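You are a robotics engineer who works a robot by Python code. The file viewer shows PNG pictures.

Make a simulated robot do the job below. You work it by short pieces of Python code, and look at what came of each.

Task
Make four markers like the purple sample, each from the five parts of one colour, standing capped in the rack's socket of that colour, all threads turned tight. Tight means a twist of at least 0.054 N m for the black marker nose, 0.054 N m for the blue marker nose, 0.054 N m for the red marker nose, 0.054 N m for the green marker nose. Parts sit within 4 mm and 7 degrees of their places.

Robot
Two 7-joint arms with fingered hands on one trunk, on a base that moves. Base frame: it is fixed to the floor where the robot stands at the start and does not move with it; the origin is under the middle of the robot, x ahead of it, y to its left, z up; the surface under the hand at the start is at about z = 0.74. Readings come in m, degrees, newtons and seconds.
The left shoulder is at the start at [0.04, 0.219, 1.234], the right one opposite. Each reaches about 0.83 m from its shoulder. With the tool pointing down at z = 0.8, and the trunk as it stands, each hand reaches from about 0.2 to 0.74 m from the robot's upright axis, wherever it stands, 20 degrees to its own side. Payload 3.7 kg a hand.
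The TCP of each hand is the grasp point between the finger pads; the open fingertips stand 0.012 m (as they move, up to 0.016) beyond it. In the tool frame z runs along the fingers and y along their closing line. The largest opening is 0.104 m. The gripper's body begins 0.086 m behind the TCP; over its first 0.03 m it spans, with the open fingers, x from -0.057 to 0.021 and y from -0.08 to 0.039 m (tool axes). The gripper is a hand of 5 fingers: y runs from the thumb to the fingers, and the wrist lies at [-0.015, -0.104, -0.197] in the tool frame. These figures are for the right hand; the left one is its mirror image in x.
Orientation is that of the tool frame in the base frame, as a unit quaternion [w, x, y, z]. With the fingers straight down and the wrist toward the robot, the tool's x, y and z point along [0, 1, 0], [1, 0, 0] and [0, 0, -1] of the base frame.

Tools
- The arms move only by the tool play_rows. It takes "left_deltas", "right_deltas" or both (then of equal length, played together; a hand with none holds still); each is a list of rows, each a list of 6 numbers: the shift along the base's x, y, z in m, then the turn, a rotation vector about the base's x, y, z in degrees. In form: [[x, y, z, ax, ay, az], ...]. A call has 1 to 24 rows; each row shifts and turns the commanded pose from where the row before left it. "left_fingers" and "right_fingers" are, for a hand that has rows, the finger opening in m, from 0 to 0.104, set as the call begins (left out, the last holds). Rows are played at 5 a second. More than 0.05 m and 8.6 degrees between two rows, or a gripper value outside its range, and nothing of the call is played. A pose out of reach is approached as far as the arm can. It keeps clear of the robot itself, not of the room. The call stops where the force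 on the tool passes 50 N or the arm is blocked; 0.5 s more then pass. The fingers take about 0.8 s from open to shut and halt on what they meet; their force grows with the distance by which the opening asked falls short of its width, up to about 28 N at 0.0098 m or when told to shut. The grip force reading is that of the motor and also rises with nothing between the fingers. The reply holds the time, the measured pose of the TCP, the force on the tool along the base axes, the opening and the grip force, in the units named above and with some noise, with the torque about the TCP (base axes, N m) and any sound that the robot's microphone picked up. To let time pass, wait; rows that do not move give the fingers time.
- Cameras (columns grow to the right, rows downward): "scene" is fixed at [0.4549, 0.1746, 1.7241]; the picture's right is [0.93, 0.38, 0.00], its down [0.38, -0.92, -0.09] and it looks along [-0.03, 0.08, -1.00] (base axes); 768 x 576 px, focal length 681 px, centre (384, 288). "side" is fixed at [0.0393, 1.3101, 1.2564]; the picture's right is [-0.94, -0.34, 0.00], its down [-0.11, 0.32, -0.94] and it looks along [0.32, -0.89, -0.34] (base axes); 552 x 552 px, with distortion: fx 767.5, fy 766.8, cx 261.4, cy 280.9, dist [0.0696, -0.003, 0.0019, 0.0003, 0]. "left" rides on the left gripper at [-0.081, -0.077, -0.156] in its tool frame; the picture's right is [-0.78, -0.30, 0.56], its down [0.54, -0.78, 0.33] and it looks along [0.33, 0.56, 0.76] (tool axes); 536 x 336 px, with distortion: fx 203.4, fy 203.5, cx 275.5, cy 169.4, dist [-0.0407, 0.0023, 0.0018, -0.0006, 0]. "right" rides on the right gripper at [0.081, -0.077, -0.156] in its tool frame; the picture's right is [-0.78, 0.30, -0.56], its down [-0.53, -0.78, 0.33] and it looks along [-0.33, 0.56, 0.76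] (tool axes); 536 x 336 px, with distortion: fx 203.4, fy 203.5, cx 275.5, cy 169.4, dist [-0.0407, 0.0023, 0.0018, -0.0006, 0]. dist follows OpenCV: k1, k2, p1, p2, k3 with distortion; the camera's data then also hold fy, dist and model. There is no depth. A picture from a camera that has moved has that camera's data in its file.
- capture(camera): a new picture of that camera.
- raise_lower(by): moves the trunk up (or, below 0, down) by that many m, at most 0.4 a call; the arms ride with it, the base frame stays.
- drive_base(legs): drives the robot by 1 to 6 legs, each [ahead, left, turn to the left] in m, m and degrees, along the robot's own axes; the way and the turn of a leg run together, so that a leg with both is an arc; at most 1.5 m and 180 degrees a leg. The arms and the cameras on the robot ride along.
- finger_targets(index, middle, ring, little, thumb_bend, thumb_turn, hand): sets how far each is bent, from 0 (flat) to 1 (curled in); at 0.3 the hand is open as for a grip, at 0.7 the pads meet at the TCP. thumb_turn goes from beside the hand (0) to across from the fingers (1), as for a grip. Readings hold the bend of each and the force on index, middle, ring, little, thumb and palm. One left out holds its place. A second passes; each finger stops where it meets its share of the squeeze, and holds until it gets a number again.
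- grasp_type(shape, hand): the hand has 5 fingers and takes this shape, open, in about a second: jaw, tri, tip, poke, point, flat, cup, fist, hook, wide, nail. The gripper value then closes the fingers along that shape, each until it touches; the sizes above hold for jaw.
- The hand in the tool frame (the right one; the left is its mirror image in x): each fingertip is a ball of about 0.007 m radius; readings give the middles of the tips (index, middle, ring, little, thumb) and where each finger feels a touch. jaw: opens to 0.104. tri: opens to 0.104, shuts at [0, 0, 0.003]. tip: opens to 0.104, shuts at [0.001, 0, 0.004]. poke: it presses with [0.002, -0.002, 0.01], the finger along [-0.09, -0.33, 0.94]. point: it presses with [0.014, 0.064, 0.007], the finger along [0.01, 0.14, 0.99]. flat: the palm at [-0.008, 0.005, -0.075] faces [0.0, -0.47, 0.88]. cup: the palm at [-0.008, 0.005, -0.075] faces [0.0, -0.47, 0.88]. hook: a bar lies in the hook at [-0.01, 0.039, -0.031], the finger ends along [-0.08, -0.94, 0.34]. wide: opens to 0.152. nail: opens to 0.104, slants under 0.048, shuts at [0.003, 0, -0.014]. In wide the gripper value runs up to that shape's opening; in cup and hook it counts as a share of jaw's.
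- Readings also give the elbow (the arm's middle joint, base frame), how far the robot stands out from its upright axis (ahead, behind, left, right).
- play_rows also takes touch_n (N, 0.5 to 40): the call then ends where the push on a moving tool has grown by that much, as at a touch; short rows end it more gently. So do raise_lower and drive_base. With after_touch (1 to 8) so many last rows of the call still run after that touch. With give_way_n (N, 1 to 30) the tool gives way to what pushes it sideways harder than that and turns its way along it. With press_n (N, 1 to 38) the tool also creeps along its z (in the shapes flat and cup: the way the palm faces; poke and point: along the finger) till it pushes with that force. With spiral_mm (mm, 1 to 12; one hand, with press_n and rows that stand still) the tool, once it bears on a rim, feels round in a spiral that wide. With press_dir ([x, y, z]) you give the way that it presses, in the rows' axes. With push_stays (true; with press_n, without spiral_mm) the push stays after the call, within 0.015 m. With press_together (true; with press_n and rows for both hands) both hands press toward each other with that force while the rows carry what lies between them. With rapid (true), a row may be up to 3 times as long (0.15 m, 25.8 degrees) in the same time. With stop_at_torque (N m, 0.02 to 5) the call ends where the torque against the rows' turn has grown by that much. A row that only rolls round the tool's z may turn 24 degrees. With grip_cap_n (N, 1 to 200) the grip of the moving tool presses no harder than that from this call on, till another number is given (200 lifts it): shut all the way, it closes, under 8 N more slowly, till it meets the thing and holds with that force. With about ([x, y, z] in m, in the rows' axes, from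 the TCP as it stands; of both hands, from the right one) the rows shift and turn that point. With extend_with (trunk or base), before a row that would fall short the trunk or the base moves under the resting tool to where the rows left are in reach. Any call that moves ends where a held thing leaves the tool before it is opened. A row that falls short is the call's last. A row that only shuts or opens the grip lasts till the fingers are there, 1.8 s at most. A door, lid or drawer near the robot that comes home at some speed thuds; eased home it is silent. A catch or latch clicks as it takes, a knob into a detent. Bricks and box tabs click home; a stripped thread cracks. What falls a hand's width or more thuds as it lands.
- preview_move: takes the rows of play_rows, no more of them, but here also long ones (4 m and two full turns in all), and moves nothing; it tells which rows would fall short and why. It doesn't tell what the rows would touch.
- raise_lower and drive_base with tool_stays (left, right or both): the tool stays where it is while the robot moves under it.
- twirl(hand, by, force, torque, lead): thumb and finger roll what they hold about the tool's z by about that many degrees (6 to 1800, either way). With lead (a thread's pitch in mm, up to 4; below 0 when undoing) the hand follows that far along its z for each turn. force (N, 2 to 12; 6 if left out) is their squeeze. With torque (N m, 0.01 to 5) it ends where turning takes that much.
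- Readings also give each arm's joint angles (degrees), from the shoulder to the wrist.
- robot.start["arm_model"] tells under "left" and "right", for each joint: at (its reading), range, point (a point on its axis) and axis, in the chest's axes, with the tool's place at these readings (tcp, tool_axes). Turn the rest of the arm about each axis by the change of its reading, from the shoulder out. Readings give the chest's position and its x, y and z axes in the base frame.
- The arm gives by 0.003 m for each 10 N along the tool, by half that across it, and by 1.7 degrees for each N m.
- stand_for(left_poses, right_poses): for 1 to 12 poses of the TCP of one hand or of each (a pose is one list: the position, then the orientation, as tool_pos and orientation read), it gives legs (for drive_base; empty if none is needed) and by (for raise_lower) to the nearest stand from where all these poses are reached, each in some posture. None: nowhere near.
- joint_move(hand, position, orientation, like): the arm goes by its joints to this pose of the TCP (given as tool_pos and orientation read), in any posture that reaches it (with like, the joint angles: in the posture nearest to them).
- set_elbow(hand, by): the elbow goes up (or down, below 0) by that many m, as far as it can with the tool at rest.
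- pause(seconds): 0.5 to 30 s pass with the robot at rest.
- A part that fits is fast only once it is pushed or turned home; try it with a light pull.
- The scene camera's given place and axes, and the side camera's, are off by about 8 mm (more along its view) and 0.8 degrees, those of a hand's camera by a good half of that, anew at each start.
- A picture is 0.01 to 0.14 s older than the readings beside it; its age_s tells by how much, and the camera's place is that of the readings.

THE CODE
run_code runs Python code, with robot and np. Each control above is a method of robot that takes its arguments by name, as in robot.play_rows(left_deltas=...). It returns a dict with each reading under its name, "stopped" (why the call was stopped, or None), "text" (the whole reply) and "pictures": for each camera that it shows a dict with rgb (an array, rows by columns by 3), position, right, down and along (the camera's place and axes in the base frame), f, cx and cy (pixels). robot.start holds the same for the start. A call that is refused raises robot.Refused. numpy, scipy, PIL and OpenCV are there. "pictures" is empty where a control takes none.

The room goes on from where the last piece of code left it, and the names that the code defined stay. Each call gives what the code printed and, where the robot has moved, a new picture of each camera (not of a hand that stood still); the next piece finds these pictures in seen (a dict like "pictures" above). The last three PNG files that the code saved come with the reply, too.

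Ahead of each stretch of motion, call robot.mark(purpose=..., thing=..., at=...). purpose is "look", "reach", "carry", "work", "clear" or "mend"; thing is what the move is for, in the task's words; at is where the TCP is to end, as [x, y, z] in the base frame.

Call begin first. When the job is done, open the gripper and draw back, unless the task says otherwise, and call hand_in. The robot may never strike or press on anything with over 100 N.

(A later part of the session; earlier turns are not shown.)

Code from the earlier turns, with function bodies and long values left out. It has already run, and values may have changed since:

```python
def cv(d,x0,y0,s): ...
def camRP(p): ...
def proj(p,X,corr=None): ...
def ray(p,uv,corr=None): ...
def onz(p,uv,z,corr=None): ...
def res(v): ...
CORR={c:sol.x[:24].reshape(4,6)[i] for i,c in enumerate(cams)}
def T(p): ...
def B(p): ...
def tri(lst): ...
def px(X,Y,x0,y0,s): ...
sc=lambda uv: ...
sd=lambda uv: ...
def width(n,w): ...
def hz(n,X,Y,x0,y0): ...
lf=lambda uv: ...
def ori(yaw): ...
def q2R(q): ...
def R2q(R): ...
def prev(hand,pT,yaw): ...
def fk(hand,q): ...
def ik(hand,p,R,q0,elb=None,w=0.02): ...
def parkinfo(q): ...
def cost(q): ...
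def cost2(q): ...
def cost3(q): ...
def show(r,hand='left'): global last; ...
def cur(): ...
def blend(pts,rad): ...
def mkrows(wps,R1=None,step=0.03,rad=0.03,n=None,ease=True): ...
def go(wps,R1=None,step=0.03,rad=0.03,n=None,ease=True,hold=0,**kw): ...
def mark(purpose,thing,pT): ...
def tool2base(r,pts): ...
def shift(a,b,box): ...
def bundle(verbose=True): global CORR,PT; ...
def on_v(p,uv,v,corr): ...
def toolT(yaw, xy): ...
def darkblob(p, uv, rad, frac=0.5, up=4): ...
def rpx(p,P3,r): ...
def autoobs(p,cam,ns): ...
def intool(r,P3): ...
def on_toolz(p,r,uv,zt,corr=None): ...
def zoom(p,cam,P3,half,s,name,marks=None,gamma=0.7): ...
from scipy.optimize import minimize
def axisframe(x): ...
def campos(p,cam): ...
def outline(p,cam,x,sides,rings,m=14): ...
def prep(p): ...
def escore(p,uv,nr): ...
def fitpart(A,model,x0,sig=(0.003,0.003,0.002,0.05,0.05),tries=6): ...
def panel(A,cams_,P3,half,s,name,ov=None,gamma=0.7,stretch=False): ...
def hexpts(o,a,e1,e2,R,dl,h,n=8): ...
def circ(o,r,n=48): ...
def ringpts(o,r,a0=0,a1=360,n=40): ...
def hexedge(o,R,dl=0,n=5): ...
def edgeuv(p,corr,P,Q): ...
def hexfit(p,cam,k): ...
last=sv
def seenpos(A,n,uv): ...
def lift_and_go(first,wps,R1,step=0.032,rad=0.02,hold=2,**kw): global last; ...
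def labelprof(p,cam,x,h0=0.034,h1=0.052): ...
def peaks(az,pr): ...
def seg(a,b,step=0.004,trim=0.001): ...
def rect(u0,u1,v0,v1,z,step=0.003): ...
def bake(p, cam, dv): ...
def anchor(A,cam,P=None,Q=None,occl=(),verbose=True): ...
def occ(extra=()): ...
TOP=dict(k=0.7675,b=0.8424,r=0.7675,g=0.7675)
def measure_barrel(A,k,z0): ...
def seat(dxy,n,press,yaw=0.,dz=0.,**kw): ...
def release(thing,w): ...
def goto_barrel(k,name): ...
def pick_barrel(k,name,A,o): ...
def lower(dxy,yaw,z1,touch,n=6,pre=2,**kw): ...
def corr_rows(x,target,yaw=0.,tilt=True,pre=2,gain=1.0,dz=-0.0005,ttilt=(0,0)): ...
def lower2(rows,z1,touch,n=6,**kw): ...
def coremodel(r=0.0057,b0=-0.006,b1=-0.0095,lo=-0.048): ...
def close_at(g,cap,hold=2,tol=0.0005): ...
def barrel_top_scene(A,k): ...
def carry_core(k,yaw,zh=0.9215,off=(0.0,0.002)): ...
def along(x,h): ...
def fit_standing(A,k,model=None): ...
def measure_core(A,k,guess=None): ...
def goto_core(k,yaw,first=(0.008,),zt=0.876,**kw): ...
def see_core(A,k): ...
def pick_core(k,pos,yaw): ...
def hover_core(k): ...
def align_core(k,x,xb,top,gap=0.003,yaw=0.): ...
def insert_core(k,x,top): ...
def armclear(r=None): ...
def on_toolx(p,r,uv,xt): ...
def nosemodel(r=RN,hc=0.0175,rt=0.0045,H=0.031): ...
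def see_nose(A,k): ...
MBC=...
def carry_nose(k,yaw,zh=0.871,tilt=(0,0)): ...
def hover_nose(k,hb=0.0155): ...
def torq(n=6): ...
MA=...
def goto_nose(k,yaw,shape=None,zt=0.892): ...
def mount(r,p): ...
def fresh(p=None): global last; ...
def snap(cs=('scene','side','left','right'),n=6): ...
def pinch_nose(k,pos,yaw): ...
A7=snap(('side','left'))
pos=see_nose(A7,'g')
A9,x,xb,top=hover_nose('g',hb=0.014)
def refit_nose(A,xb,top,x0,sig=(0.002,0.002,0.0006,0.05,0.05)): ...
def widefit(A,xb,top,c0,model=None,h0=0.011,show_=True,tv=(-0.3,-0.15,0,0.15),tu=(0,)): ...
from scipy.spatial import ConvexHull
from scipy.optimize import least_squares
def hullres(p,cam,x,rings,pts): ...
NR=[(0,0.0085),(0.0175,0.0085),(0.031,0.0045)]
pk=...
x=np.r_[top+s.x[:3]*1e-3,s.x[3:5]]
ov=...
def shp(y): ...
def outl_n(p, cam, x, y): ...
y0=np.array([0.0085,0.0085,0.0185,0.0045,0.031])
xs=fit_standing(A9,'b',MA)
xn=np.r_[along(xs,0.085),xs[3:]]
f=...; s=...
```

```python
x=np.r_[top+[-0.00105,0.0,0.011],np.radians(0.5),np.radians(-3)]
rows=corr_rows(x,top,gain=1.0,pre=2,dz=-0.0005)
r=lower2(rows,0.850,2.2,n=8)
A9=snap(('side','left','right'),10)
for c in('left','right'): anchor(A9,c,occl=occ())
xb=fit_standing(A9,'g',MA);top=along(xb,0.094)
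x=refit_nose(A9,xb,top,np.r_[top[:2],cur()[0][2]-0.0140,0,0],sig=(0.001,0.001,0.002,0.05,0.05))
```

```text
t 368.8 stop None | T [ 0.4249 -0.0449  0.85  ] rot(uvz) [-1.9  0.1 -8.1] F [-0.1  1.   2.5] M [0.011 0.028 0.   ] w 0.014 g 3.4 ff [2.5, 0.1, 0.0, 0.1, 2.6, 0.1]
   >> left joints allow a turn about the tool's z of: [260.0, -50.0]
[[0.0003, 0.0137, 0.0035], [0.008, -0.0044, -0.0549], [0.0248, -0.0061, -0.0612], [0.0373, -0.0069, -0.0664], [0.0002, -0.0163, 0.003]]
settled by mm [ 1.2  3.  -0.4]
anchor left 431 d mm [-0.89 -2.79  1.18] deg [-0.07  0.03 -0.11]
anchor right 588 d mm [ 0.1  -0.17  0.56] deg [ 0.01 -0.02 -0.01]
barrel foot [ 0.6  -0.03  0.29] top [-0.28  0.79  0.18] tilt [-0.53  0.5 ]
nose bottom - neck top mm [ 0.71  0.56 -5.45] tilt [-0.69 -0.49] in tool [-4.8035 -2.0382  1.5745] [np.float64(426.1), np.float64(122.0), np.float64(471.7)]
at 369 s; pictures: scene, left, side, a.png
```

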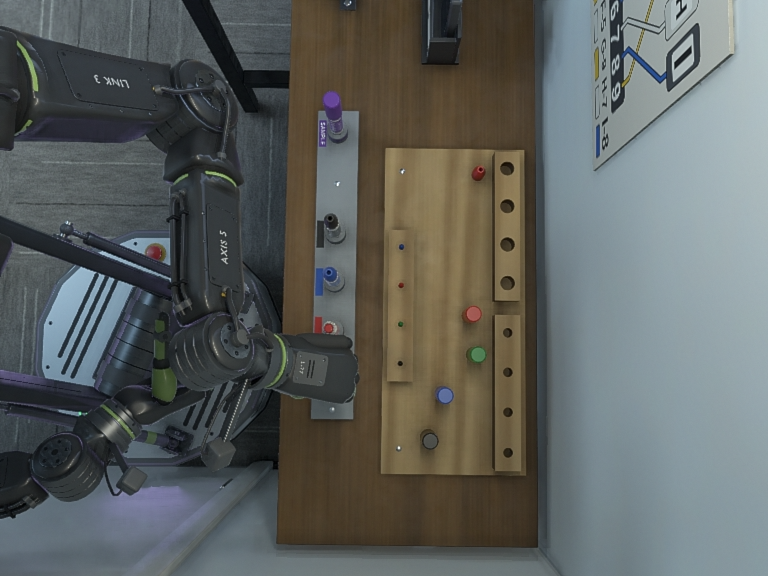

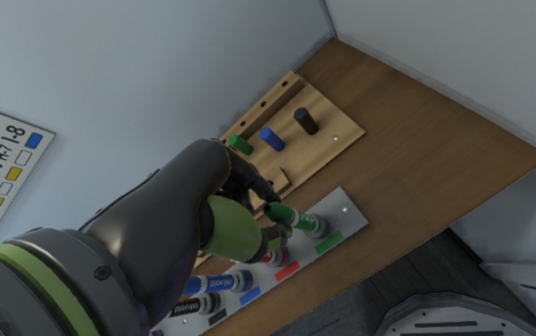

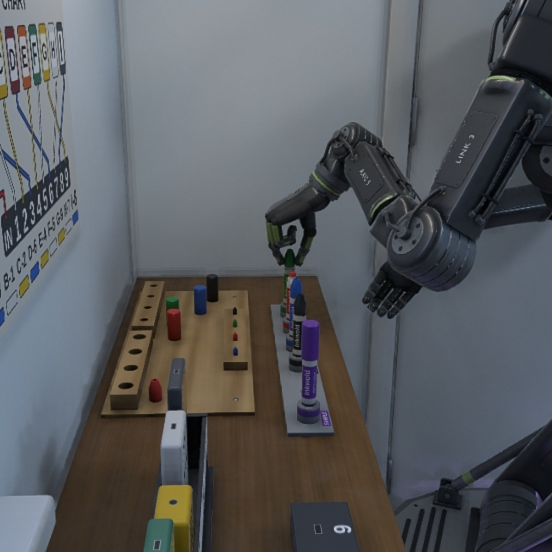

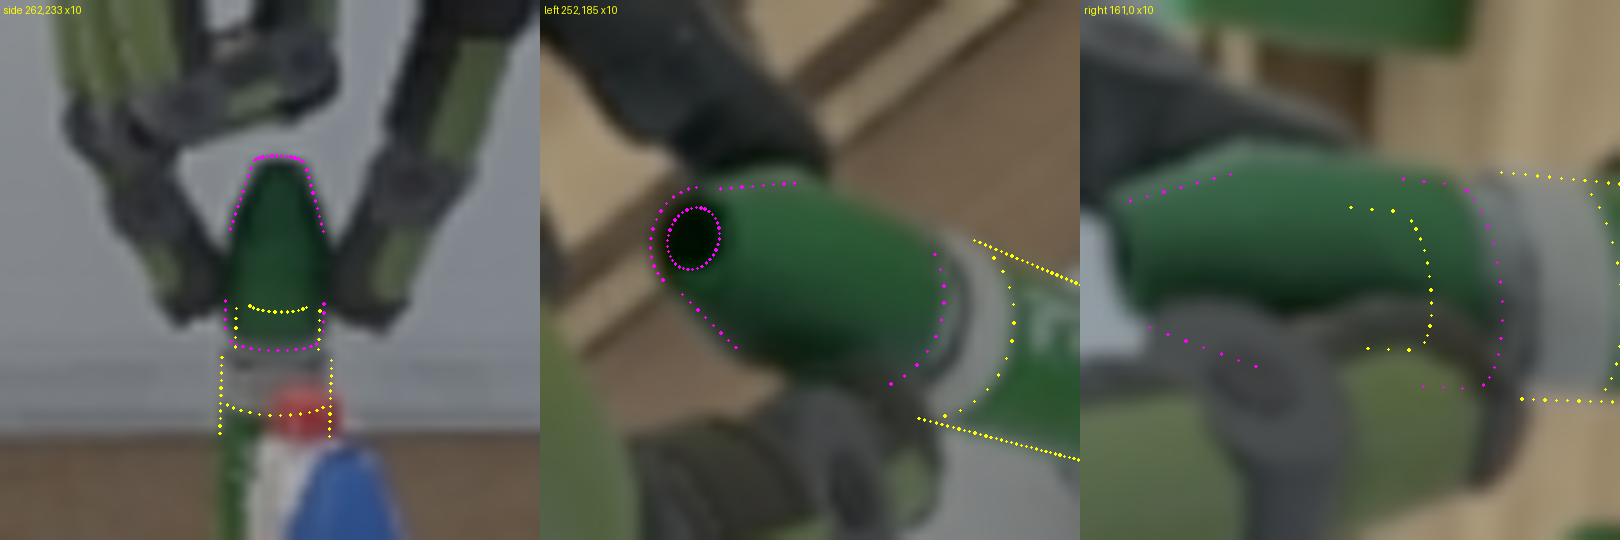

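```python
mark('work','green marker nose',[0.4236,-0.0478,0.847])
p0,R0=cur();rv=np.degrees((ori(-8)*R0.inv()).as_rotvec())
d=B(np.array([-0.0013,-0.0029,-0.0005]))
rows=[[0.]*6]+[[float(v) for v in list(d/2)+list(rv/2)]]*2
r=robot.play_rows(left_deltas=rows,left_fingers=0.023);show(r);print(r['left_fingertips'])
r=robot.twirl(hand='left',by=900,force=6,lead=1.5);show(r);print(r['left_fingertips'])
A9=snap(('side','left','right'),10)
for c in('left','right'): anchor(A9,c,occl=occ())
xb=fit_standing(A9,'g',MA);top=along(xb,0.094)
x=refit_nose(A9,xb,top,np.r_[top[:2],0.8342,0,0],sig=(0.001,0.001,0.002,0.05,0.05))
```

```text
t 370.6 stop None | T [ 0.4235 -0.0477  0.8488] rot(uvz) [-0.2 -0.1 -8.1] F [-0.4  0.4 -0.6] M [-0.011  0.026  0.   ] w 0.0215 g 0.1 ff [0.0, 0.0, 0.0, 0.0, 0.0, 0.0]
   >> left joints allow a turn about the tool's z of: [260.0, -50.0]
[[0.0002, 0.0174, 0.0039], [0.0089, -0.0038, -0.0469], [0.0251, -0.007, -0.056], [0.0362, -0.0078, -0.0617], [-0.0001, -0.0201, 0.002]]
t 420.4 stop None | T [ 0.4243 -0.0471  0.8468] rot(uvz) [-0.2 -0.1 -8.1] F [0.7 0.4 0.7] M [0.002 0.032 0.   ] w 0.0223 g 0.1 ff [0.1, 0.0, 0.1, 0.0, 0.0, 0.1]
   >> fingers rolled: 897.0
   >> strokes: 24
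[[-0.0014, 0.0181, 0.0041], [0.0083, -0.0036, -0.0512], [0.0248, -0.0075, -0.0587], [0.0371, -0.0082, -0.0644], [-0.0001, -0.0201, 0.002]]
settled by mm [-0.8  0.3 -0.2]
anchor left 416 d mm [-0.25 -1.36  0.72] deg [ 0.01 -0.01 -0.12]
anchor right 588 d mm [-0.04 -0.22  0.61] deg [ 0.   -0.01 -0.01]
barrel foot [0.   0.29 0.53] top [-0.12 -0.37  0.43] tilt [-0.07 -0.4 ]
nose bottom - neck top mm [  0.06   0.72 -10.  ] tilt [0.48 0.2 ] in tool [-0.5323 -0.1549  2.7987] [np.float64(445.6), np.float64(146.4), np.float64(460.4)]
at 420 s; pictures: scene, left, side, a.png
```

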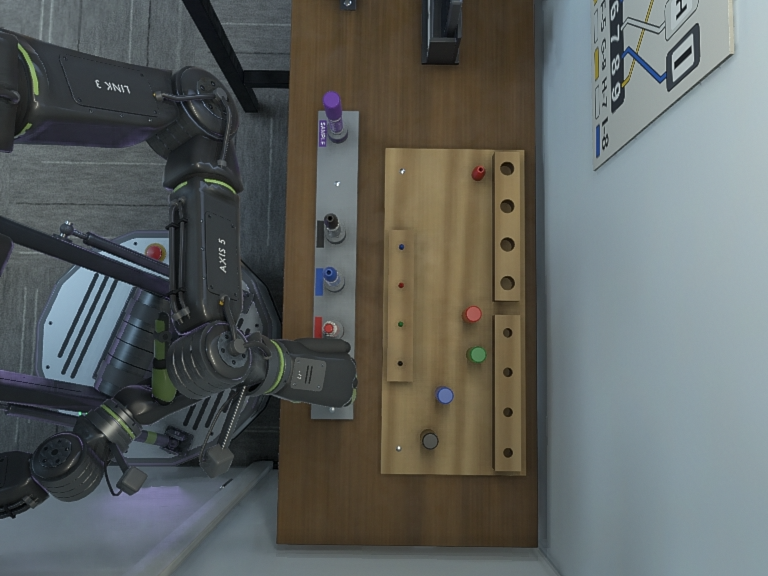

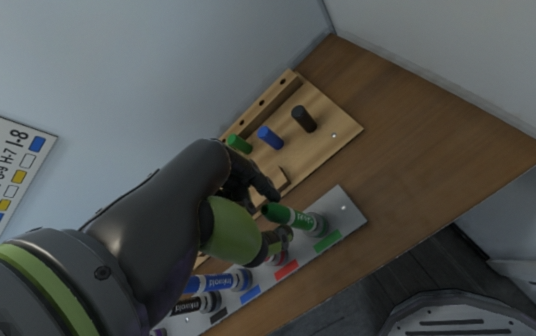

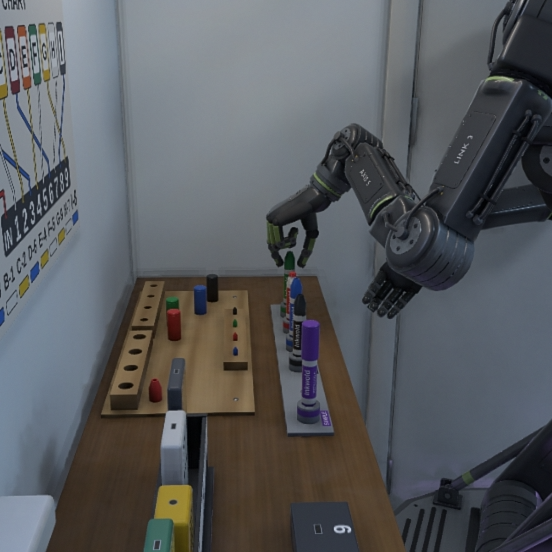

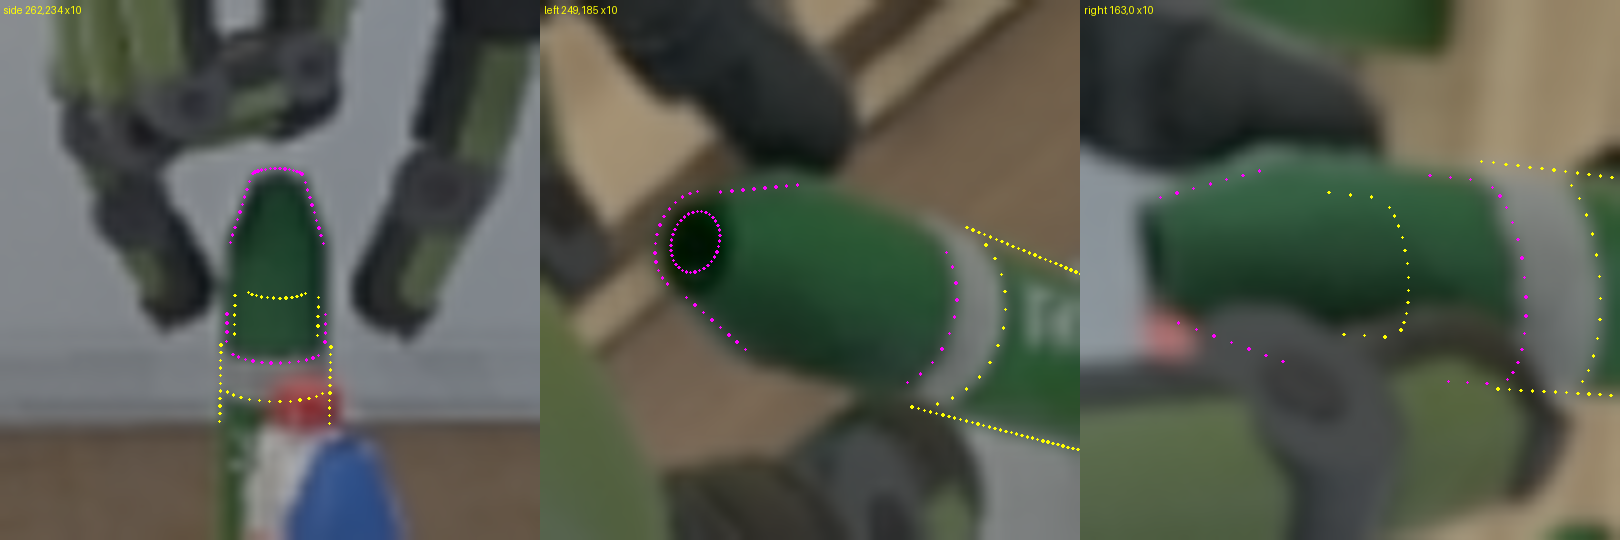

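```python
TOP['g']=0.8645
goto_nose('r',-80)
A7=snap(('side','left'));pos=see_nose(A7,'r')
a,R,pts=fk('left',last['left_joint angles']);print([T(p).round(3) for p in pts])
```

```text
t 424.7 stop None | T [0.6302 0.2541 0.7872] rot(uvz) [ -0.4   0.2 -80.1] F [-0.4  0.1 -0.2] M [ 0.022  0.056 -0.01 ] w 0.031 g 0.0 ff [0.1, 0.1, 0.0, 0.0, 0.1, 0.0]
   >> left joints allow a turn about the tool's z of: [10.0, -50.0]
[[-0.001, 0.0228, 0.0046], [0.0084, -0.0038, -0.0467], [0.0251, -0.0067, -0.0559], [0.0365, -0.0085, -0.0606], [0.0001, -0.0248, 0.0039]] [40.5, 46.9, -32.5, 36.7, 96.7, -72.2, -92.2]
forearm axis to tops [('samp', 0.165), ('k', 0.257), ('b', 0.311), ('r', 0.379), ('g', 0.434)]
settled by mm [0.  2.  0.6]
nose seen at [-0.08  1.98]
[array([0.094, 0.125, 1.234]), array([0.119, 0.189, 1.234]), array([0.184, 0.238, 1.185]), array([0.349, 0.339, 1.075]), array([0.436, 0.357, 1.04 ]), array([0.628, 0.36 , 0.987]), array([0.634, 0.327, 0.943])]
at 425 s; pictures: scene, left, side, b.png
```

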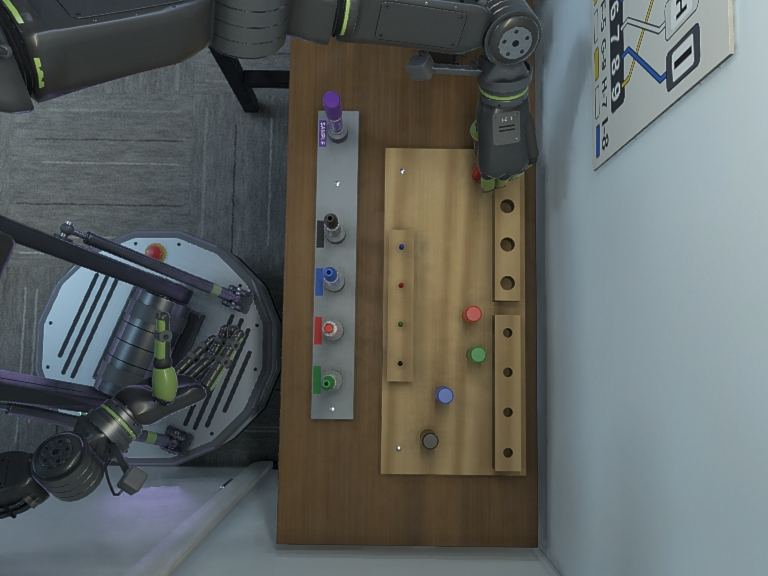

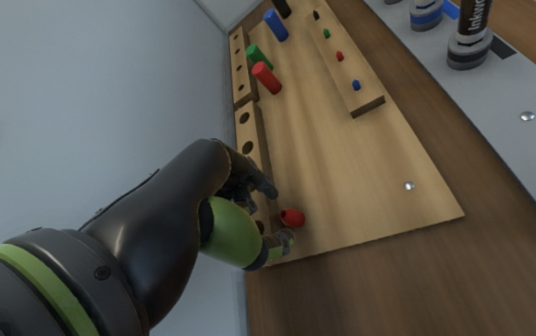

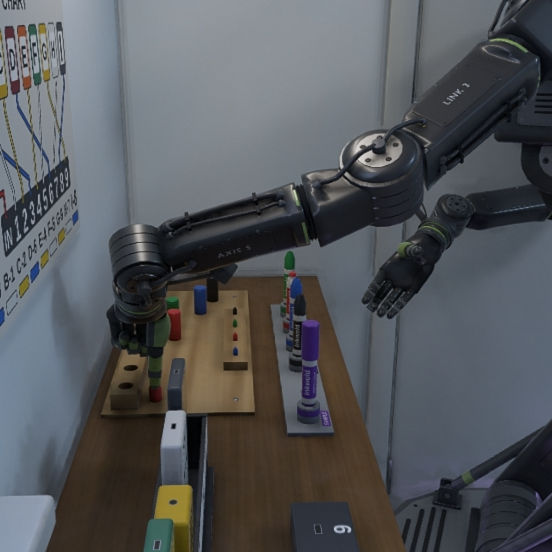

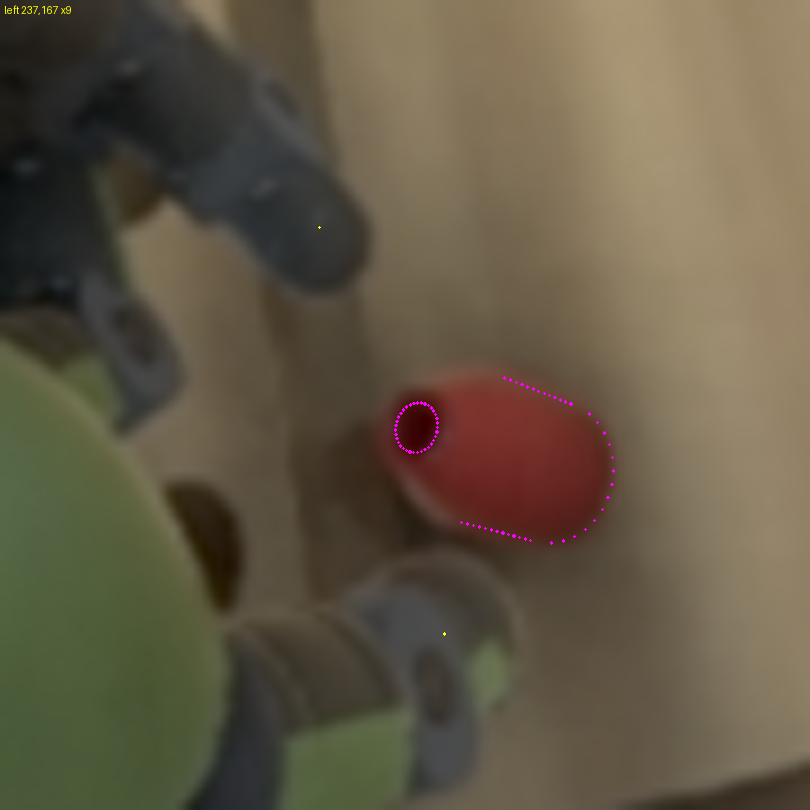

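```python
PINCH=(0.0007,-0.0005)
r=pinch_nose('r',pos,-80)
```

```text
t 425.8 stop None | T [0.6302 0.2549 0.7582] rot(uvz) [ -0.1  -0.2 -80. ] F [0.1 0.1 1.1] M [ 0.017  0.015 -0.04 ] w 0.0312 g 0.1 ff [0.1, 0.0, 0.0, 0.1, 0.1, 0.0]
   >> left joints allow a turn about the tool's z of: [0.0, -40.0]
[0.6288 0.2563 0.7595]
settled by mm [-0.7  0.8  0.6]
nose seen at [0.   0.95]
error mm [-0.6 -0.5] z 0.7587765877485265
t 428.0 stop None | T [0.6299 0.2553 0.7582] rot(uvz) [  0.   -0.3 -80. ] F [0.6 0.4 0.4] M [-0.019  0.007 -0.01 ] w 0.0135 g 7.0 ff [6.6, 0.0, 0.0, 0.1, 6.3, 0.0]
   >> left joints allow a turn about the tool's z of: [0.0, -40.0]
[[-0.0008, 0.0119, 0.0041], [0.0081, -0.0032, -0.0564], [0.0251, -0.0062, -0.0636], [0.0365, -0.006, -0.0703], [-0.0001, -0.0167, 0.0027]]
at 428 s; pictures: scene, left, side, b.png
```

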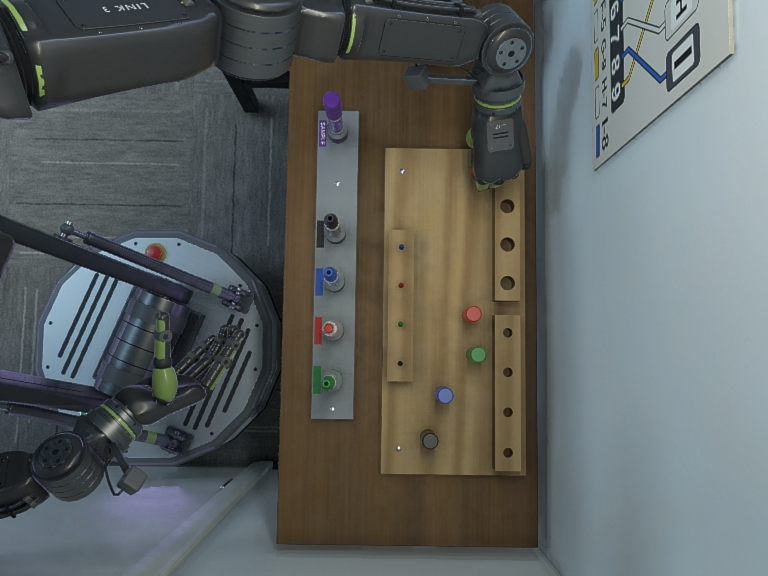

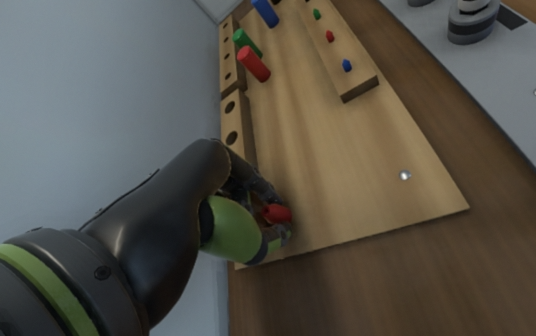

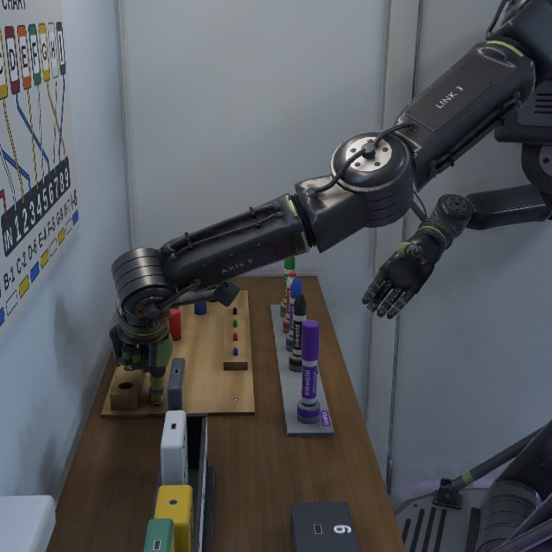

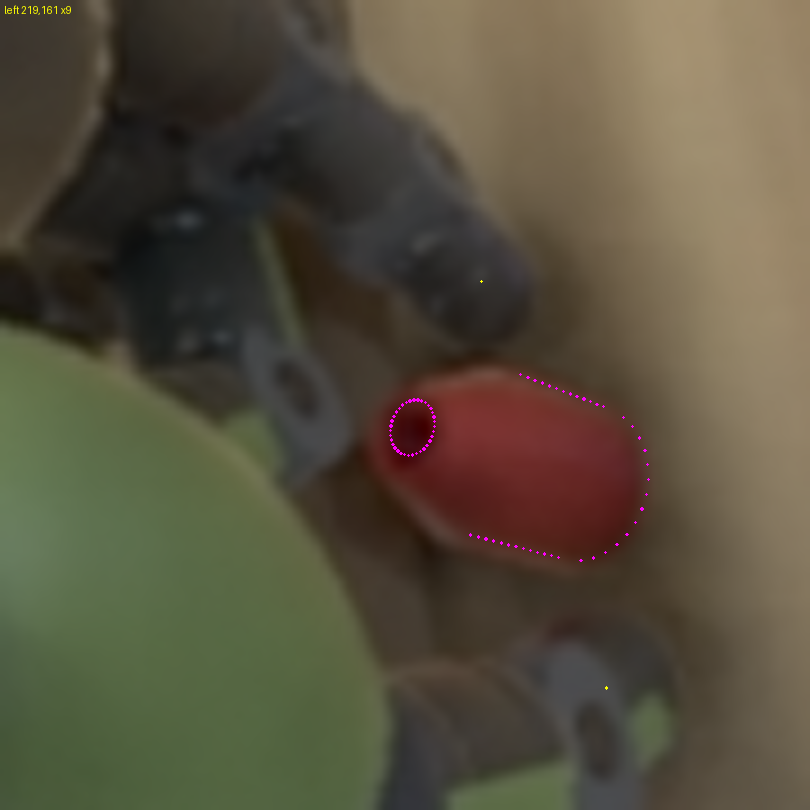

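```python
carry_nose('r',-8)
A9,x,xb,top=hover_nose('r',hb=0.0135)
```

```text
t 432.0 stop None | T [0.4206 0.0228 0.8698] rot(uvz) [-0.1  0.1 -8.1] F [-0.   0.2 -0.2] M [-0.034  0.024  0.01 ] w 0.0137 g 7.5 ff [6.6, 0.0, 0.1, 0.0, 6.6, 0.1]
   >> left joints allow a turn about the tool's z of: [260.0, -50.0]
[[-0.0012, 0.0114, 0.0047], [0.0079, -0.0034, -0.058], [0.0255, -0.0045, -0.0658], [0.0364, -0.0061, -0.07], [-0.0016, -0.0163, 0.0026]] [14.7, 37.0, -43.0, 130.0, 4.4, -95.4, 64.2]
settled by mm [ 1.  -0.   1.4]
anchor left 495 d mm [-0.68 -0.56 -0.15] deg [-0.02  0.06 -0.06]
anchor right 589 d mm [-0.18  0.53  0.95] deg [ 0.04 -0.03  0.06]
barrel foot [ 0.38 -0.01  0.5 ] top [0.72 0.08 0.4 ] tilt [0.21 0.05]
nose bottom - neck top mm [-5.29 -3.1  14.45] tilt [1.31 5.25] in tool [-2.4195 -2.5146  3.0039]
at 432 s; pictures: scene, left, side, a.png
```

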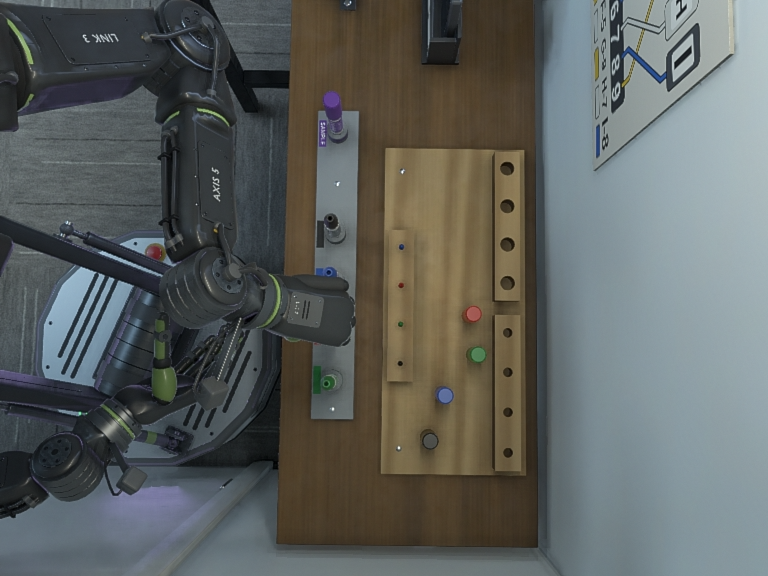

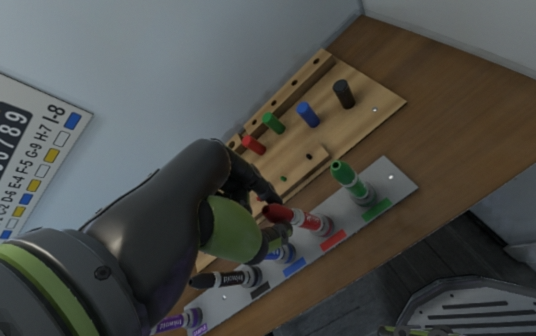

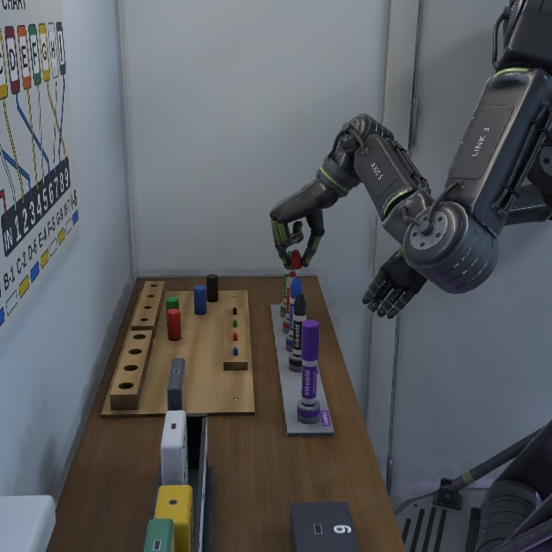

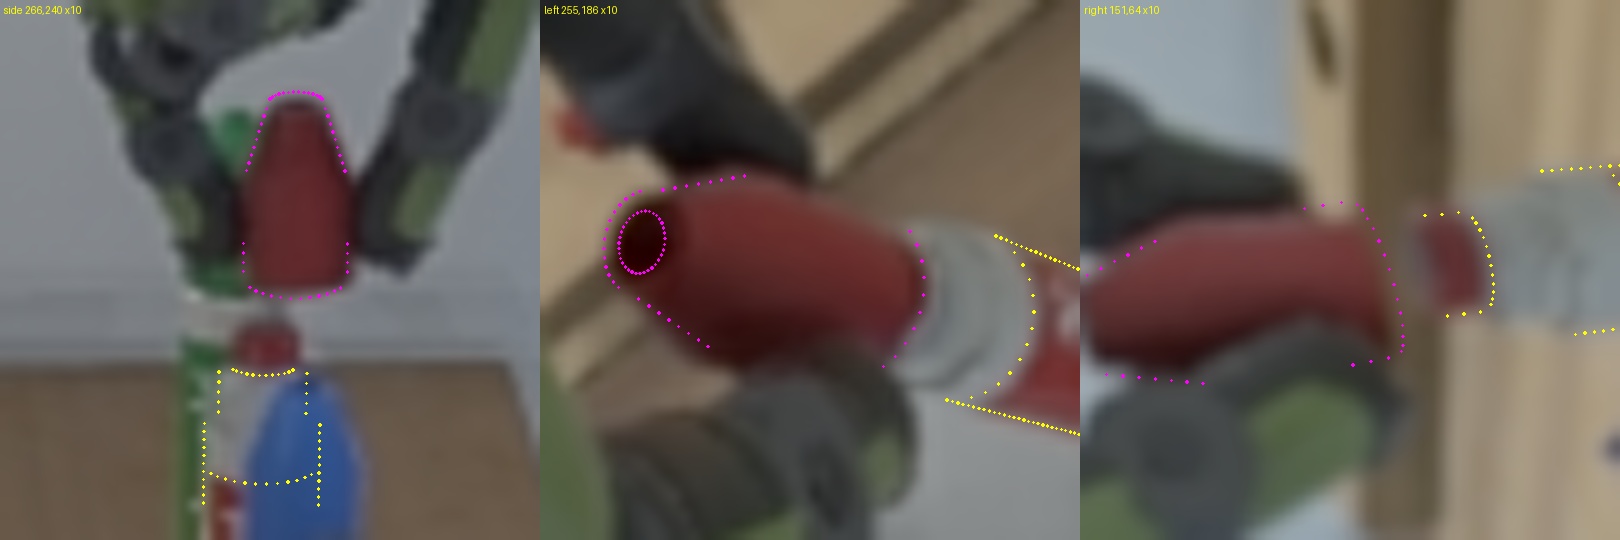

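```python
r0_,r1_,h1_,r2_,H_=0.0083,0.0092,0.0185,0.0046,0.0303
rr=lambda h: np.interp(h,[0,h1_,H_],[r0_,r1_,r2_])
sd=lambda a,b:(a,rr(a),b,rr(b))
MN={'side':([sd(0.001,0.006),sd(0.0195,0.029)],[(0.0,r0_,-60,60),(H_,r2_,110,250)]),
    'right':([sd(0.001,0.005),sd(0.021,0.029)],[(0.0,r0_,-70,70)]),
    'left':([sd(0.001,0.006),sd(0.02,0.029)],[(0.0,r0_,-50,50),(H_,0.003,-180,180),(H_,r2_,110,250)])}
x=refit_nose(A9,xb,top,np.r_[x[:3],0.02,0.03],sig=(0.002,0.002,0.001,0.06,0.06))
xs=fit_standing(A9,'g',MA);xn=np.r_[along(xs,0.0852),xs[3:]]
ov={c:[((255,0,255),outline(A9[c],c,xn,[sd(0,h1_),sd(h1_,H_)],[(0,r0_,-80,80),(H_,r2_,-180,180)])[0])] for c in ('left','right')}
panel(A9,['left','right'],B(along(xn,0.012)),27,10,'b.png',ov,gamma=0.6)
```

```text
nose bottom - neck top mm [-5.83 -3.03 14.54] tilt [3.13 5.48] in tool [-2.3311 -2.7212  2.9255] [np.float64(349.2), np.float64(138.7), np.float64(557.8)]
barrel foot [ 0.69 -0.25  0.24] top [-0.07  0.13  0.13] tilt [-0.46  0.23]
at 432 s; pictures: a.png, b.png
```

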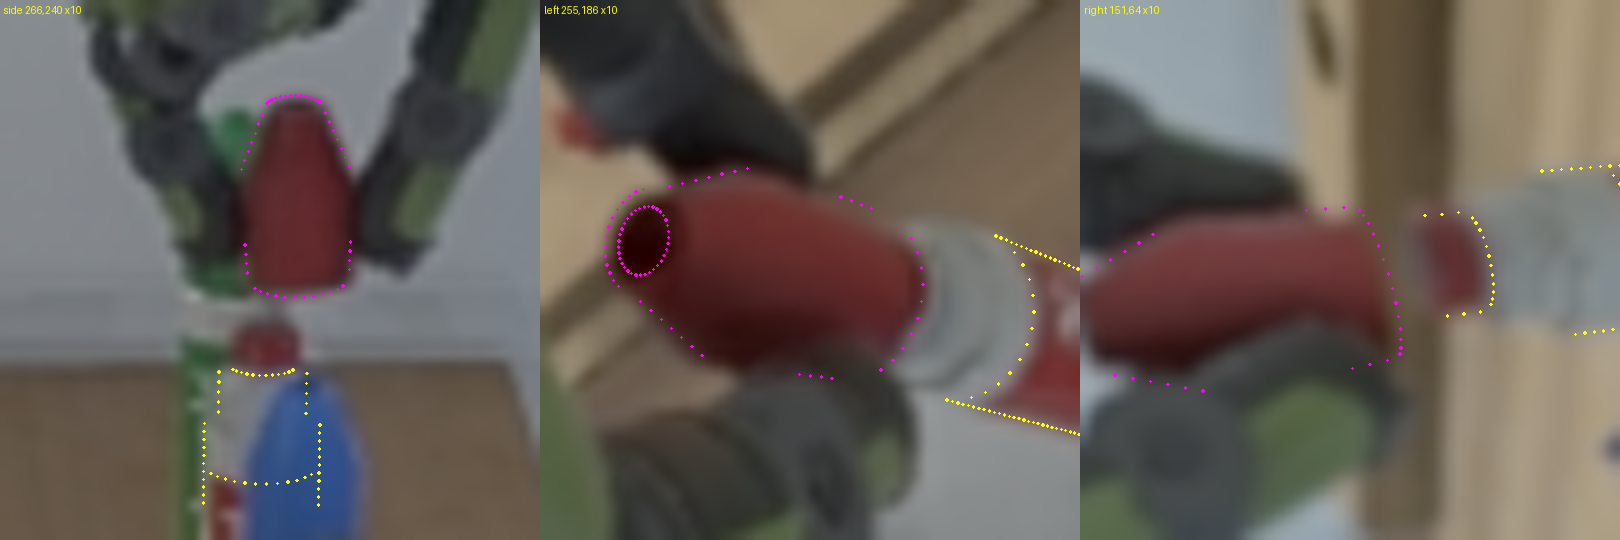

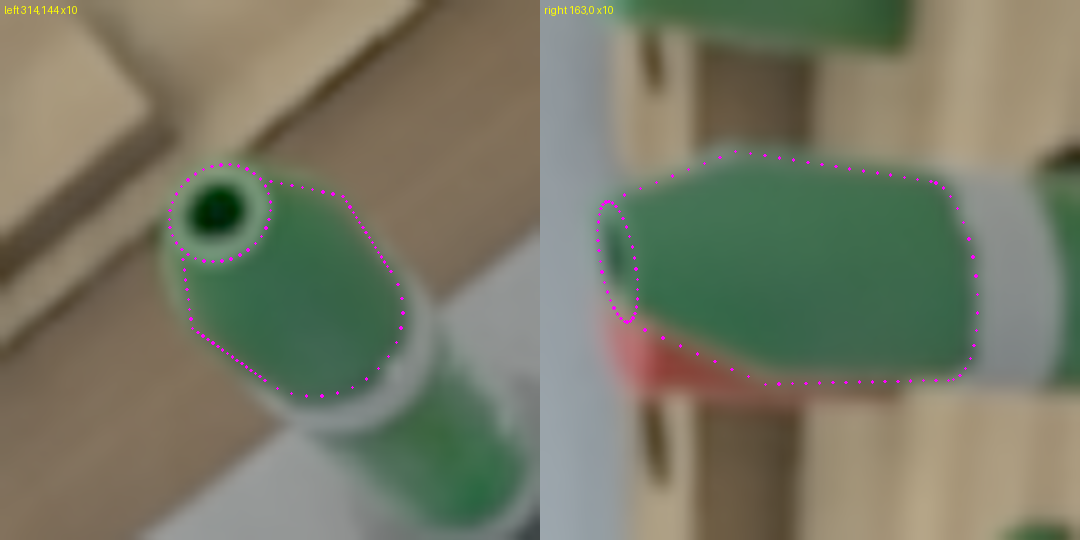

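```python
def outline(p,cam,x,sides,rings,m=14):
    o,a,e1,e2=axisframe(x);t=campos(p,cam);P=[];Q=[]
    d=t-o;Ht=d@a;d=d-a*Ht;D=np.linalg.norm(d);d/=D;s=np.cross(a,d)
    for h0,r0,h1,r1 in sides:
        n=max(3,int(abs(h1-h0)/0.0012));sl=(r1-r0)/(h1-h0)
        for f in np.linspace(0,1,n):
            h=h0+f*(h1-h0);r=r0+f*(r1-r0);c=np.clip((r+sl*(Ht-h))/D,-0.98,0.98)
            for sg in(1,-1):
                nn=sg*s*np.sqrt(1-c*c)+d*c
                P.append(o+a*h+nn*r);Q.append(a*(h1-h0)+nn*(r1-r0))
    for h,r,a0,a1 in rings:
        for an in np.radians(np.linspace(a0,a1,max(4,int(m*(a1-a0)/140)))):
            P.append(o+a*h+r*(d*np.cos(an)+s*np.sin(an)));Q.append(-d*np.sin(an)+s*np.cos(an))
    P=np.array(P);Q=np.array(Q);Q/=np.linalg.norm(Q,axis=1)[:,None]
    uv=proj(p,P,CORR[cam]);tg=proj(p,P+Q*1e-4,CORR[cam])-uv;tg/=np.linalg.norm(tg,axis=1)[:,None]
    return uv,np.stack([-tg[:,1],tg[:,0]],1)
MN['left']=([sd(0.001,0.006),sd(0.02,0.029)],[(0.0,r0_,-50,50),(H_,r2_,120,240)])
x=refit_nose(A9,xb,top,np.r_[x[:3],0.02,0.03],sig=(0.002,0.002,0.001,0.06,0.06))
ov={c:[((255,0,255),outline(A9[c],c,xn,[sd(0,h1_),sd(h1_,H_)],[(0,r0_,-80,80),(H_,r2_,-180,180),(H_,0.0025,-180,180)])[0])] for c in ('left','right')}
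panel(A9,['left','right'],B(along(xn,0.012)),27,10,'b.png',ov,gamma=0.6)
```

```text
nose bottom - neck top mm [-5.63 -2.68 14.29] tilt [1.42 3.24] in tool [-2.4282 -2.8374  3.1323] [np.float64(352.6), np.float64(133.8), np.float64(295.0)]
at 432 s; pictures: a.png, b.png
```

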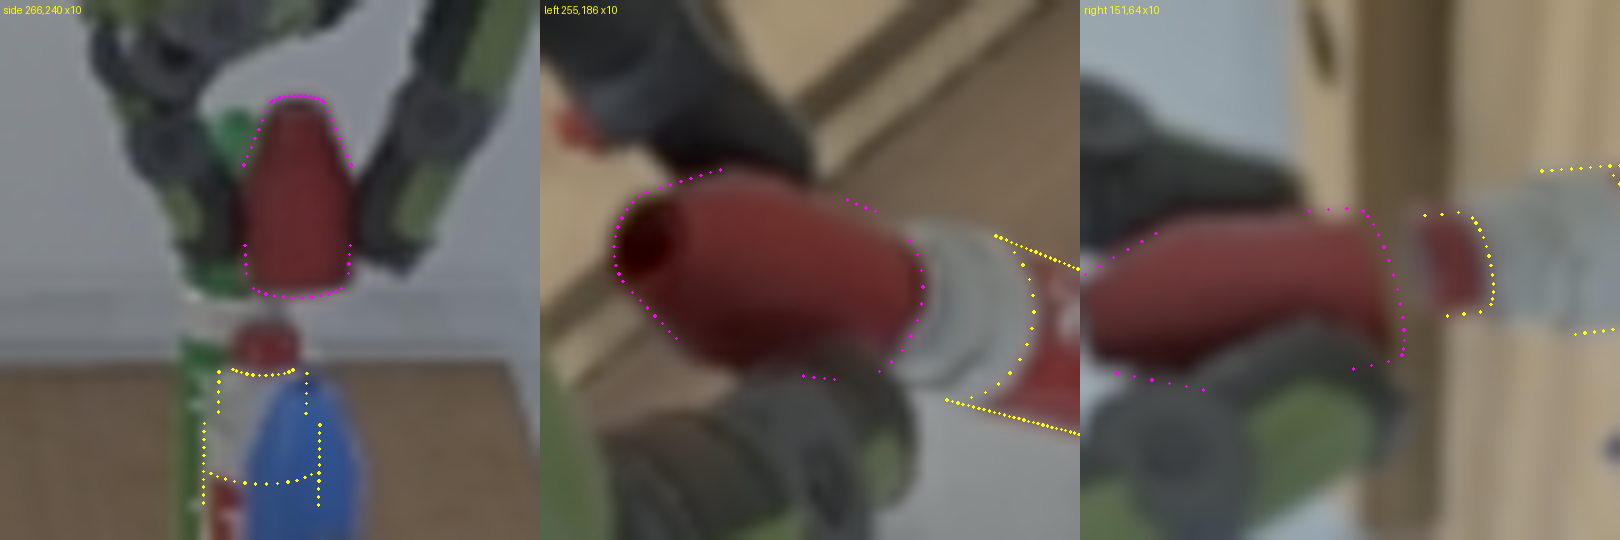

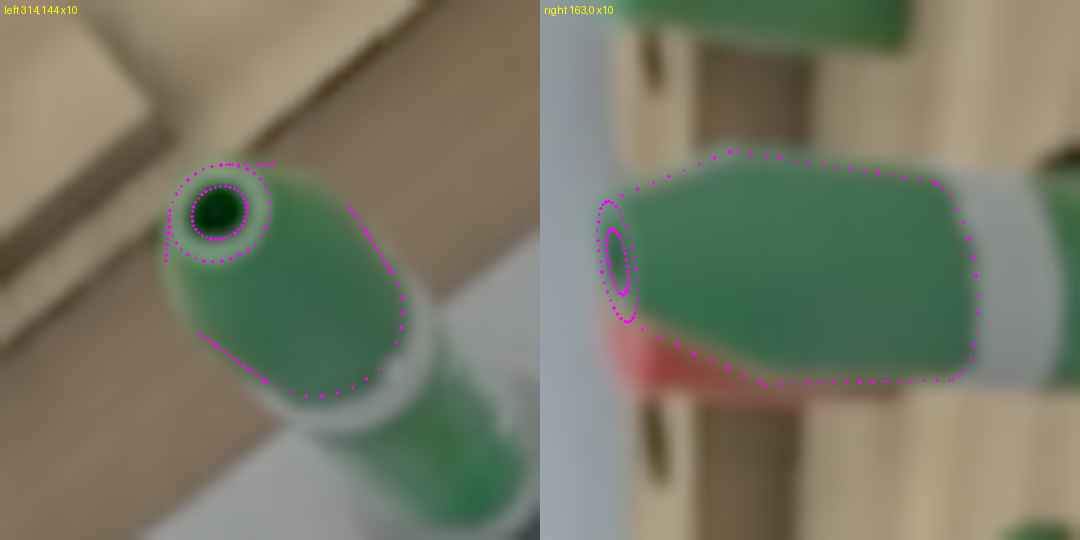

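```python
rows=corr_rows(x,top-[0.0004,0,0],gain=1.0,pre=3,dz=-0.001,ttilt=(np.radians(0.7),np.radians(1.2)))
r=robot.play_rows(left_deltas=rows+[[0.]*6]*2);show(r);print(r['left_fingertips'])
A9=snap(('side','left','right'),10)
for c in('left','right'): anchor(A9,c,occl=occ())
MBCr={c:MBC[c] for c in ('left','right')}
xb=fit_standing(A9,'r',MBCr);top=along(xb,0.094)
x=refit_nose(A9,xb,top,np.r_[top[:2],top[2]+0.0113,0.01,0.02],sig=(0.002,0.002,0.001,0.05,0.05))
```

```text
t 433.1 stop None | T [0.4254 0.025  0.8681] rot(uvz) [ 2.1 -0.4 -8.1] F [-0.2 -0.3  0.2] M [-0.006  0.013 -0.04 ] w 0.0137 g 7.3 ff [6.6, 0.0, 0.1, 0.0, 6.6, 0.1]
   >> left joints allow a turn about the tool's z of: [260.0, -50.0]
[[-0.0012, 0.0114, 0.0047], [0.0079, -0.0034, -0.058], [0.0255, -0.0045, -0.0658], [0.0364, -0.0061, -0.07], [-0.0016, -0.0163, 0.0026]]
settled by mm [-0.7  1.1 -1.7]
anchor left 495 d mm [-0.   -1.84  0.57] deg [-0.11 -0.03 -0.08]
anchor right 589 d mm [-0.16  0.6   0.99] deg [ 0.03 -0.02  0.07]
barrel foot [ 0.47 -0.21  0.73] top [-0.49 -0.46  0.63] tilt [-0.58 -0.15]
nose bottom - neck top mm [-1.   -0.44 10.65] tilt [1.43 0.78] in tool [-4.4535 -2.1247  1.5612] [np.float64(326.1), np.float64(126.8), np.float64(273.3)]
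at 433 s; pictures: scene, left, side, a.png
```

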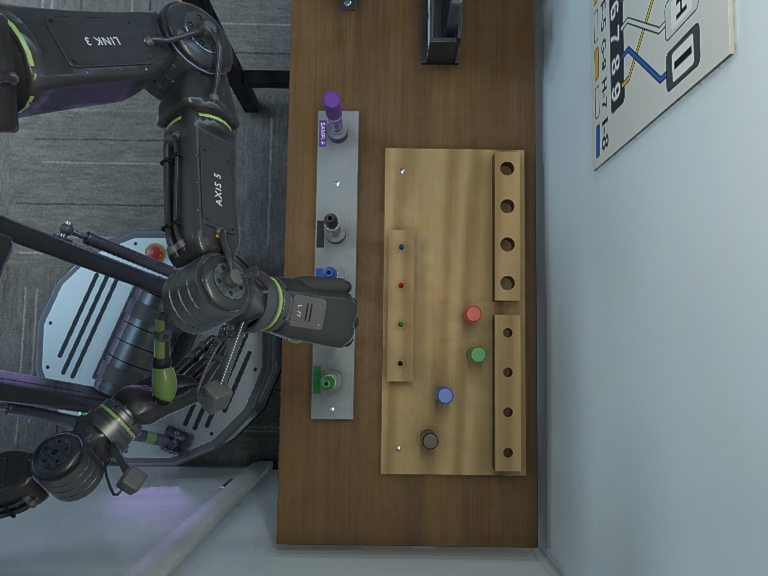

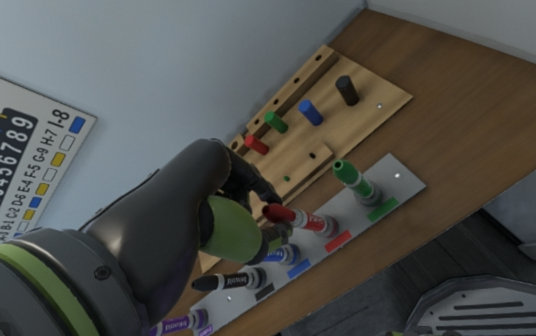

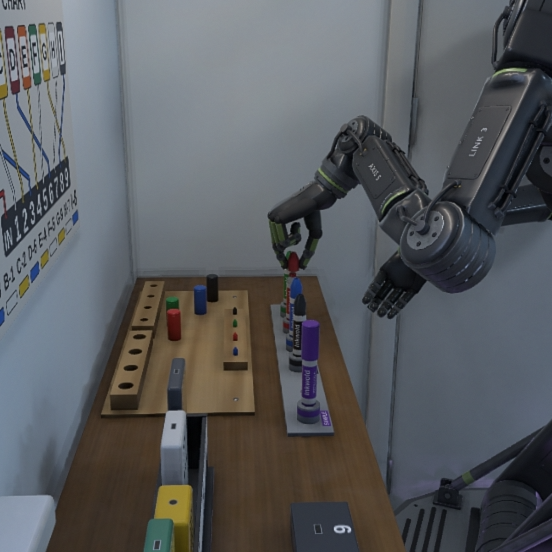

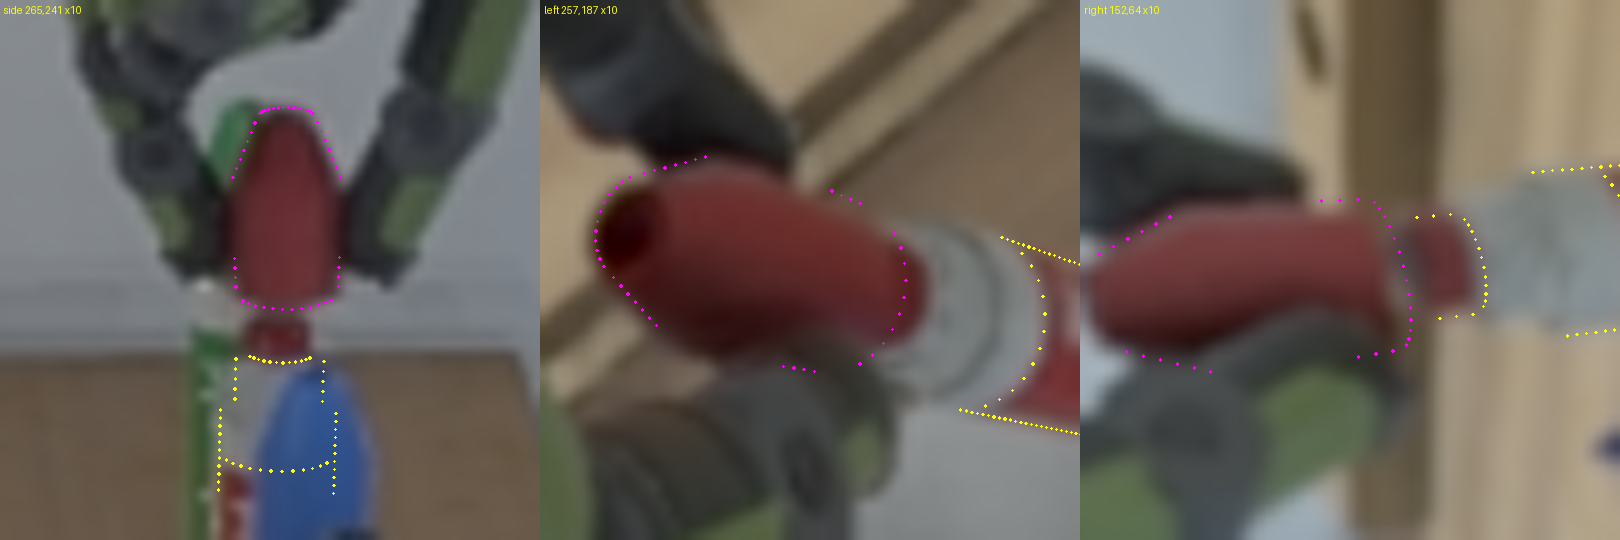

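```python
x=np.r_[top+[-0.0015,-0.0001,0.011],0,0]
rows=corr_rows(x,top,gain=1.0,pre=2,dz=-0.0005,tilt=False)
r=lower2(rows,0.848,2.5,n=8)
A9=snap(('side','left','right'),10)
for c in('left','right'): anchor(A9,c,occl=occ())
xb=fit_standing(A9,'r',MBCr);top=along(xb,0.094)
x=refit_nose(A9,xb,top,np.r_[top[:2],cur()[0][2]-0.0135,0,0],sig=(0.001,0.001,0.002,0.05,0.05))
```

```text
t 435.4 stop None | T [0.4259 0.0238 0.8508] rot(uvz) [ 2.1 -0.4 -8.1] F [-0.1  0.   1.9] M [-0.013 -0.006 -0.01 ] w 0.0126 g 6.7 ff [6.4, 0.0, 0.1, 0.1, 6.2, 0.0]
   >> left joints allow a turn about the tool's z of: [260.0, -60.0]
[[-0.0012, 0.0114, 0.0047], [0.0079, -0.0034, -0.058], [0.0255, -0.0045, -0.0658], [0.0364, -0.0061, -0.07], [-0.0002, -0.0155, 0.0026]]
settled by mm [0.1 1.3 0.2]
anchor left 492 d mm [-0.08 -1.06  0.18] deg [-0.08  0.03 -0.03]
anchor right 589 d mm [-0.12  0.63  1.06] deg [ 0.02 -0.01  0.06]
barrel foot [0.46 0.25 0.39] top [-0.39  0.76  0.29] tilt [-0.51  0.31]
nose bottom - neck top mm [ 0.47  0.32 -4.7 ] tilt [ 0.15 -1.67] in tool [-1.9939 -2.4262  1.9488] [np.float64(262.5), np.float64(165.5), np.float64(261.0)]
at 435 s; pictures: scene, left, side, a.png
```

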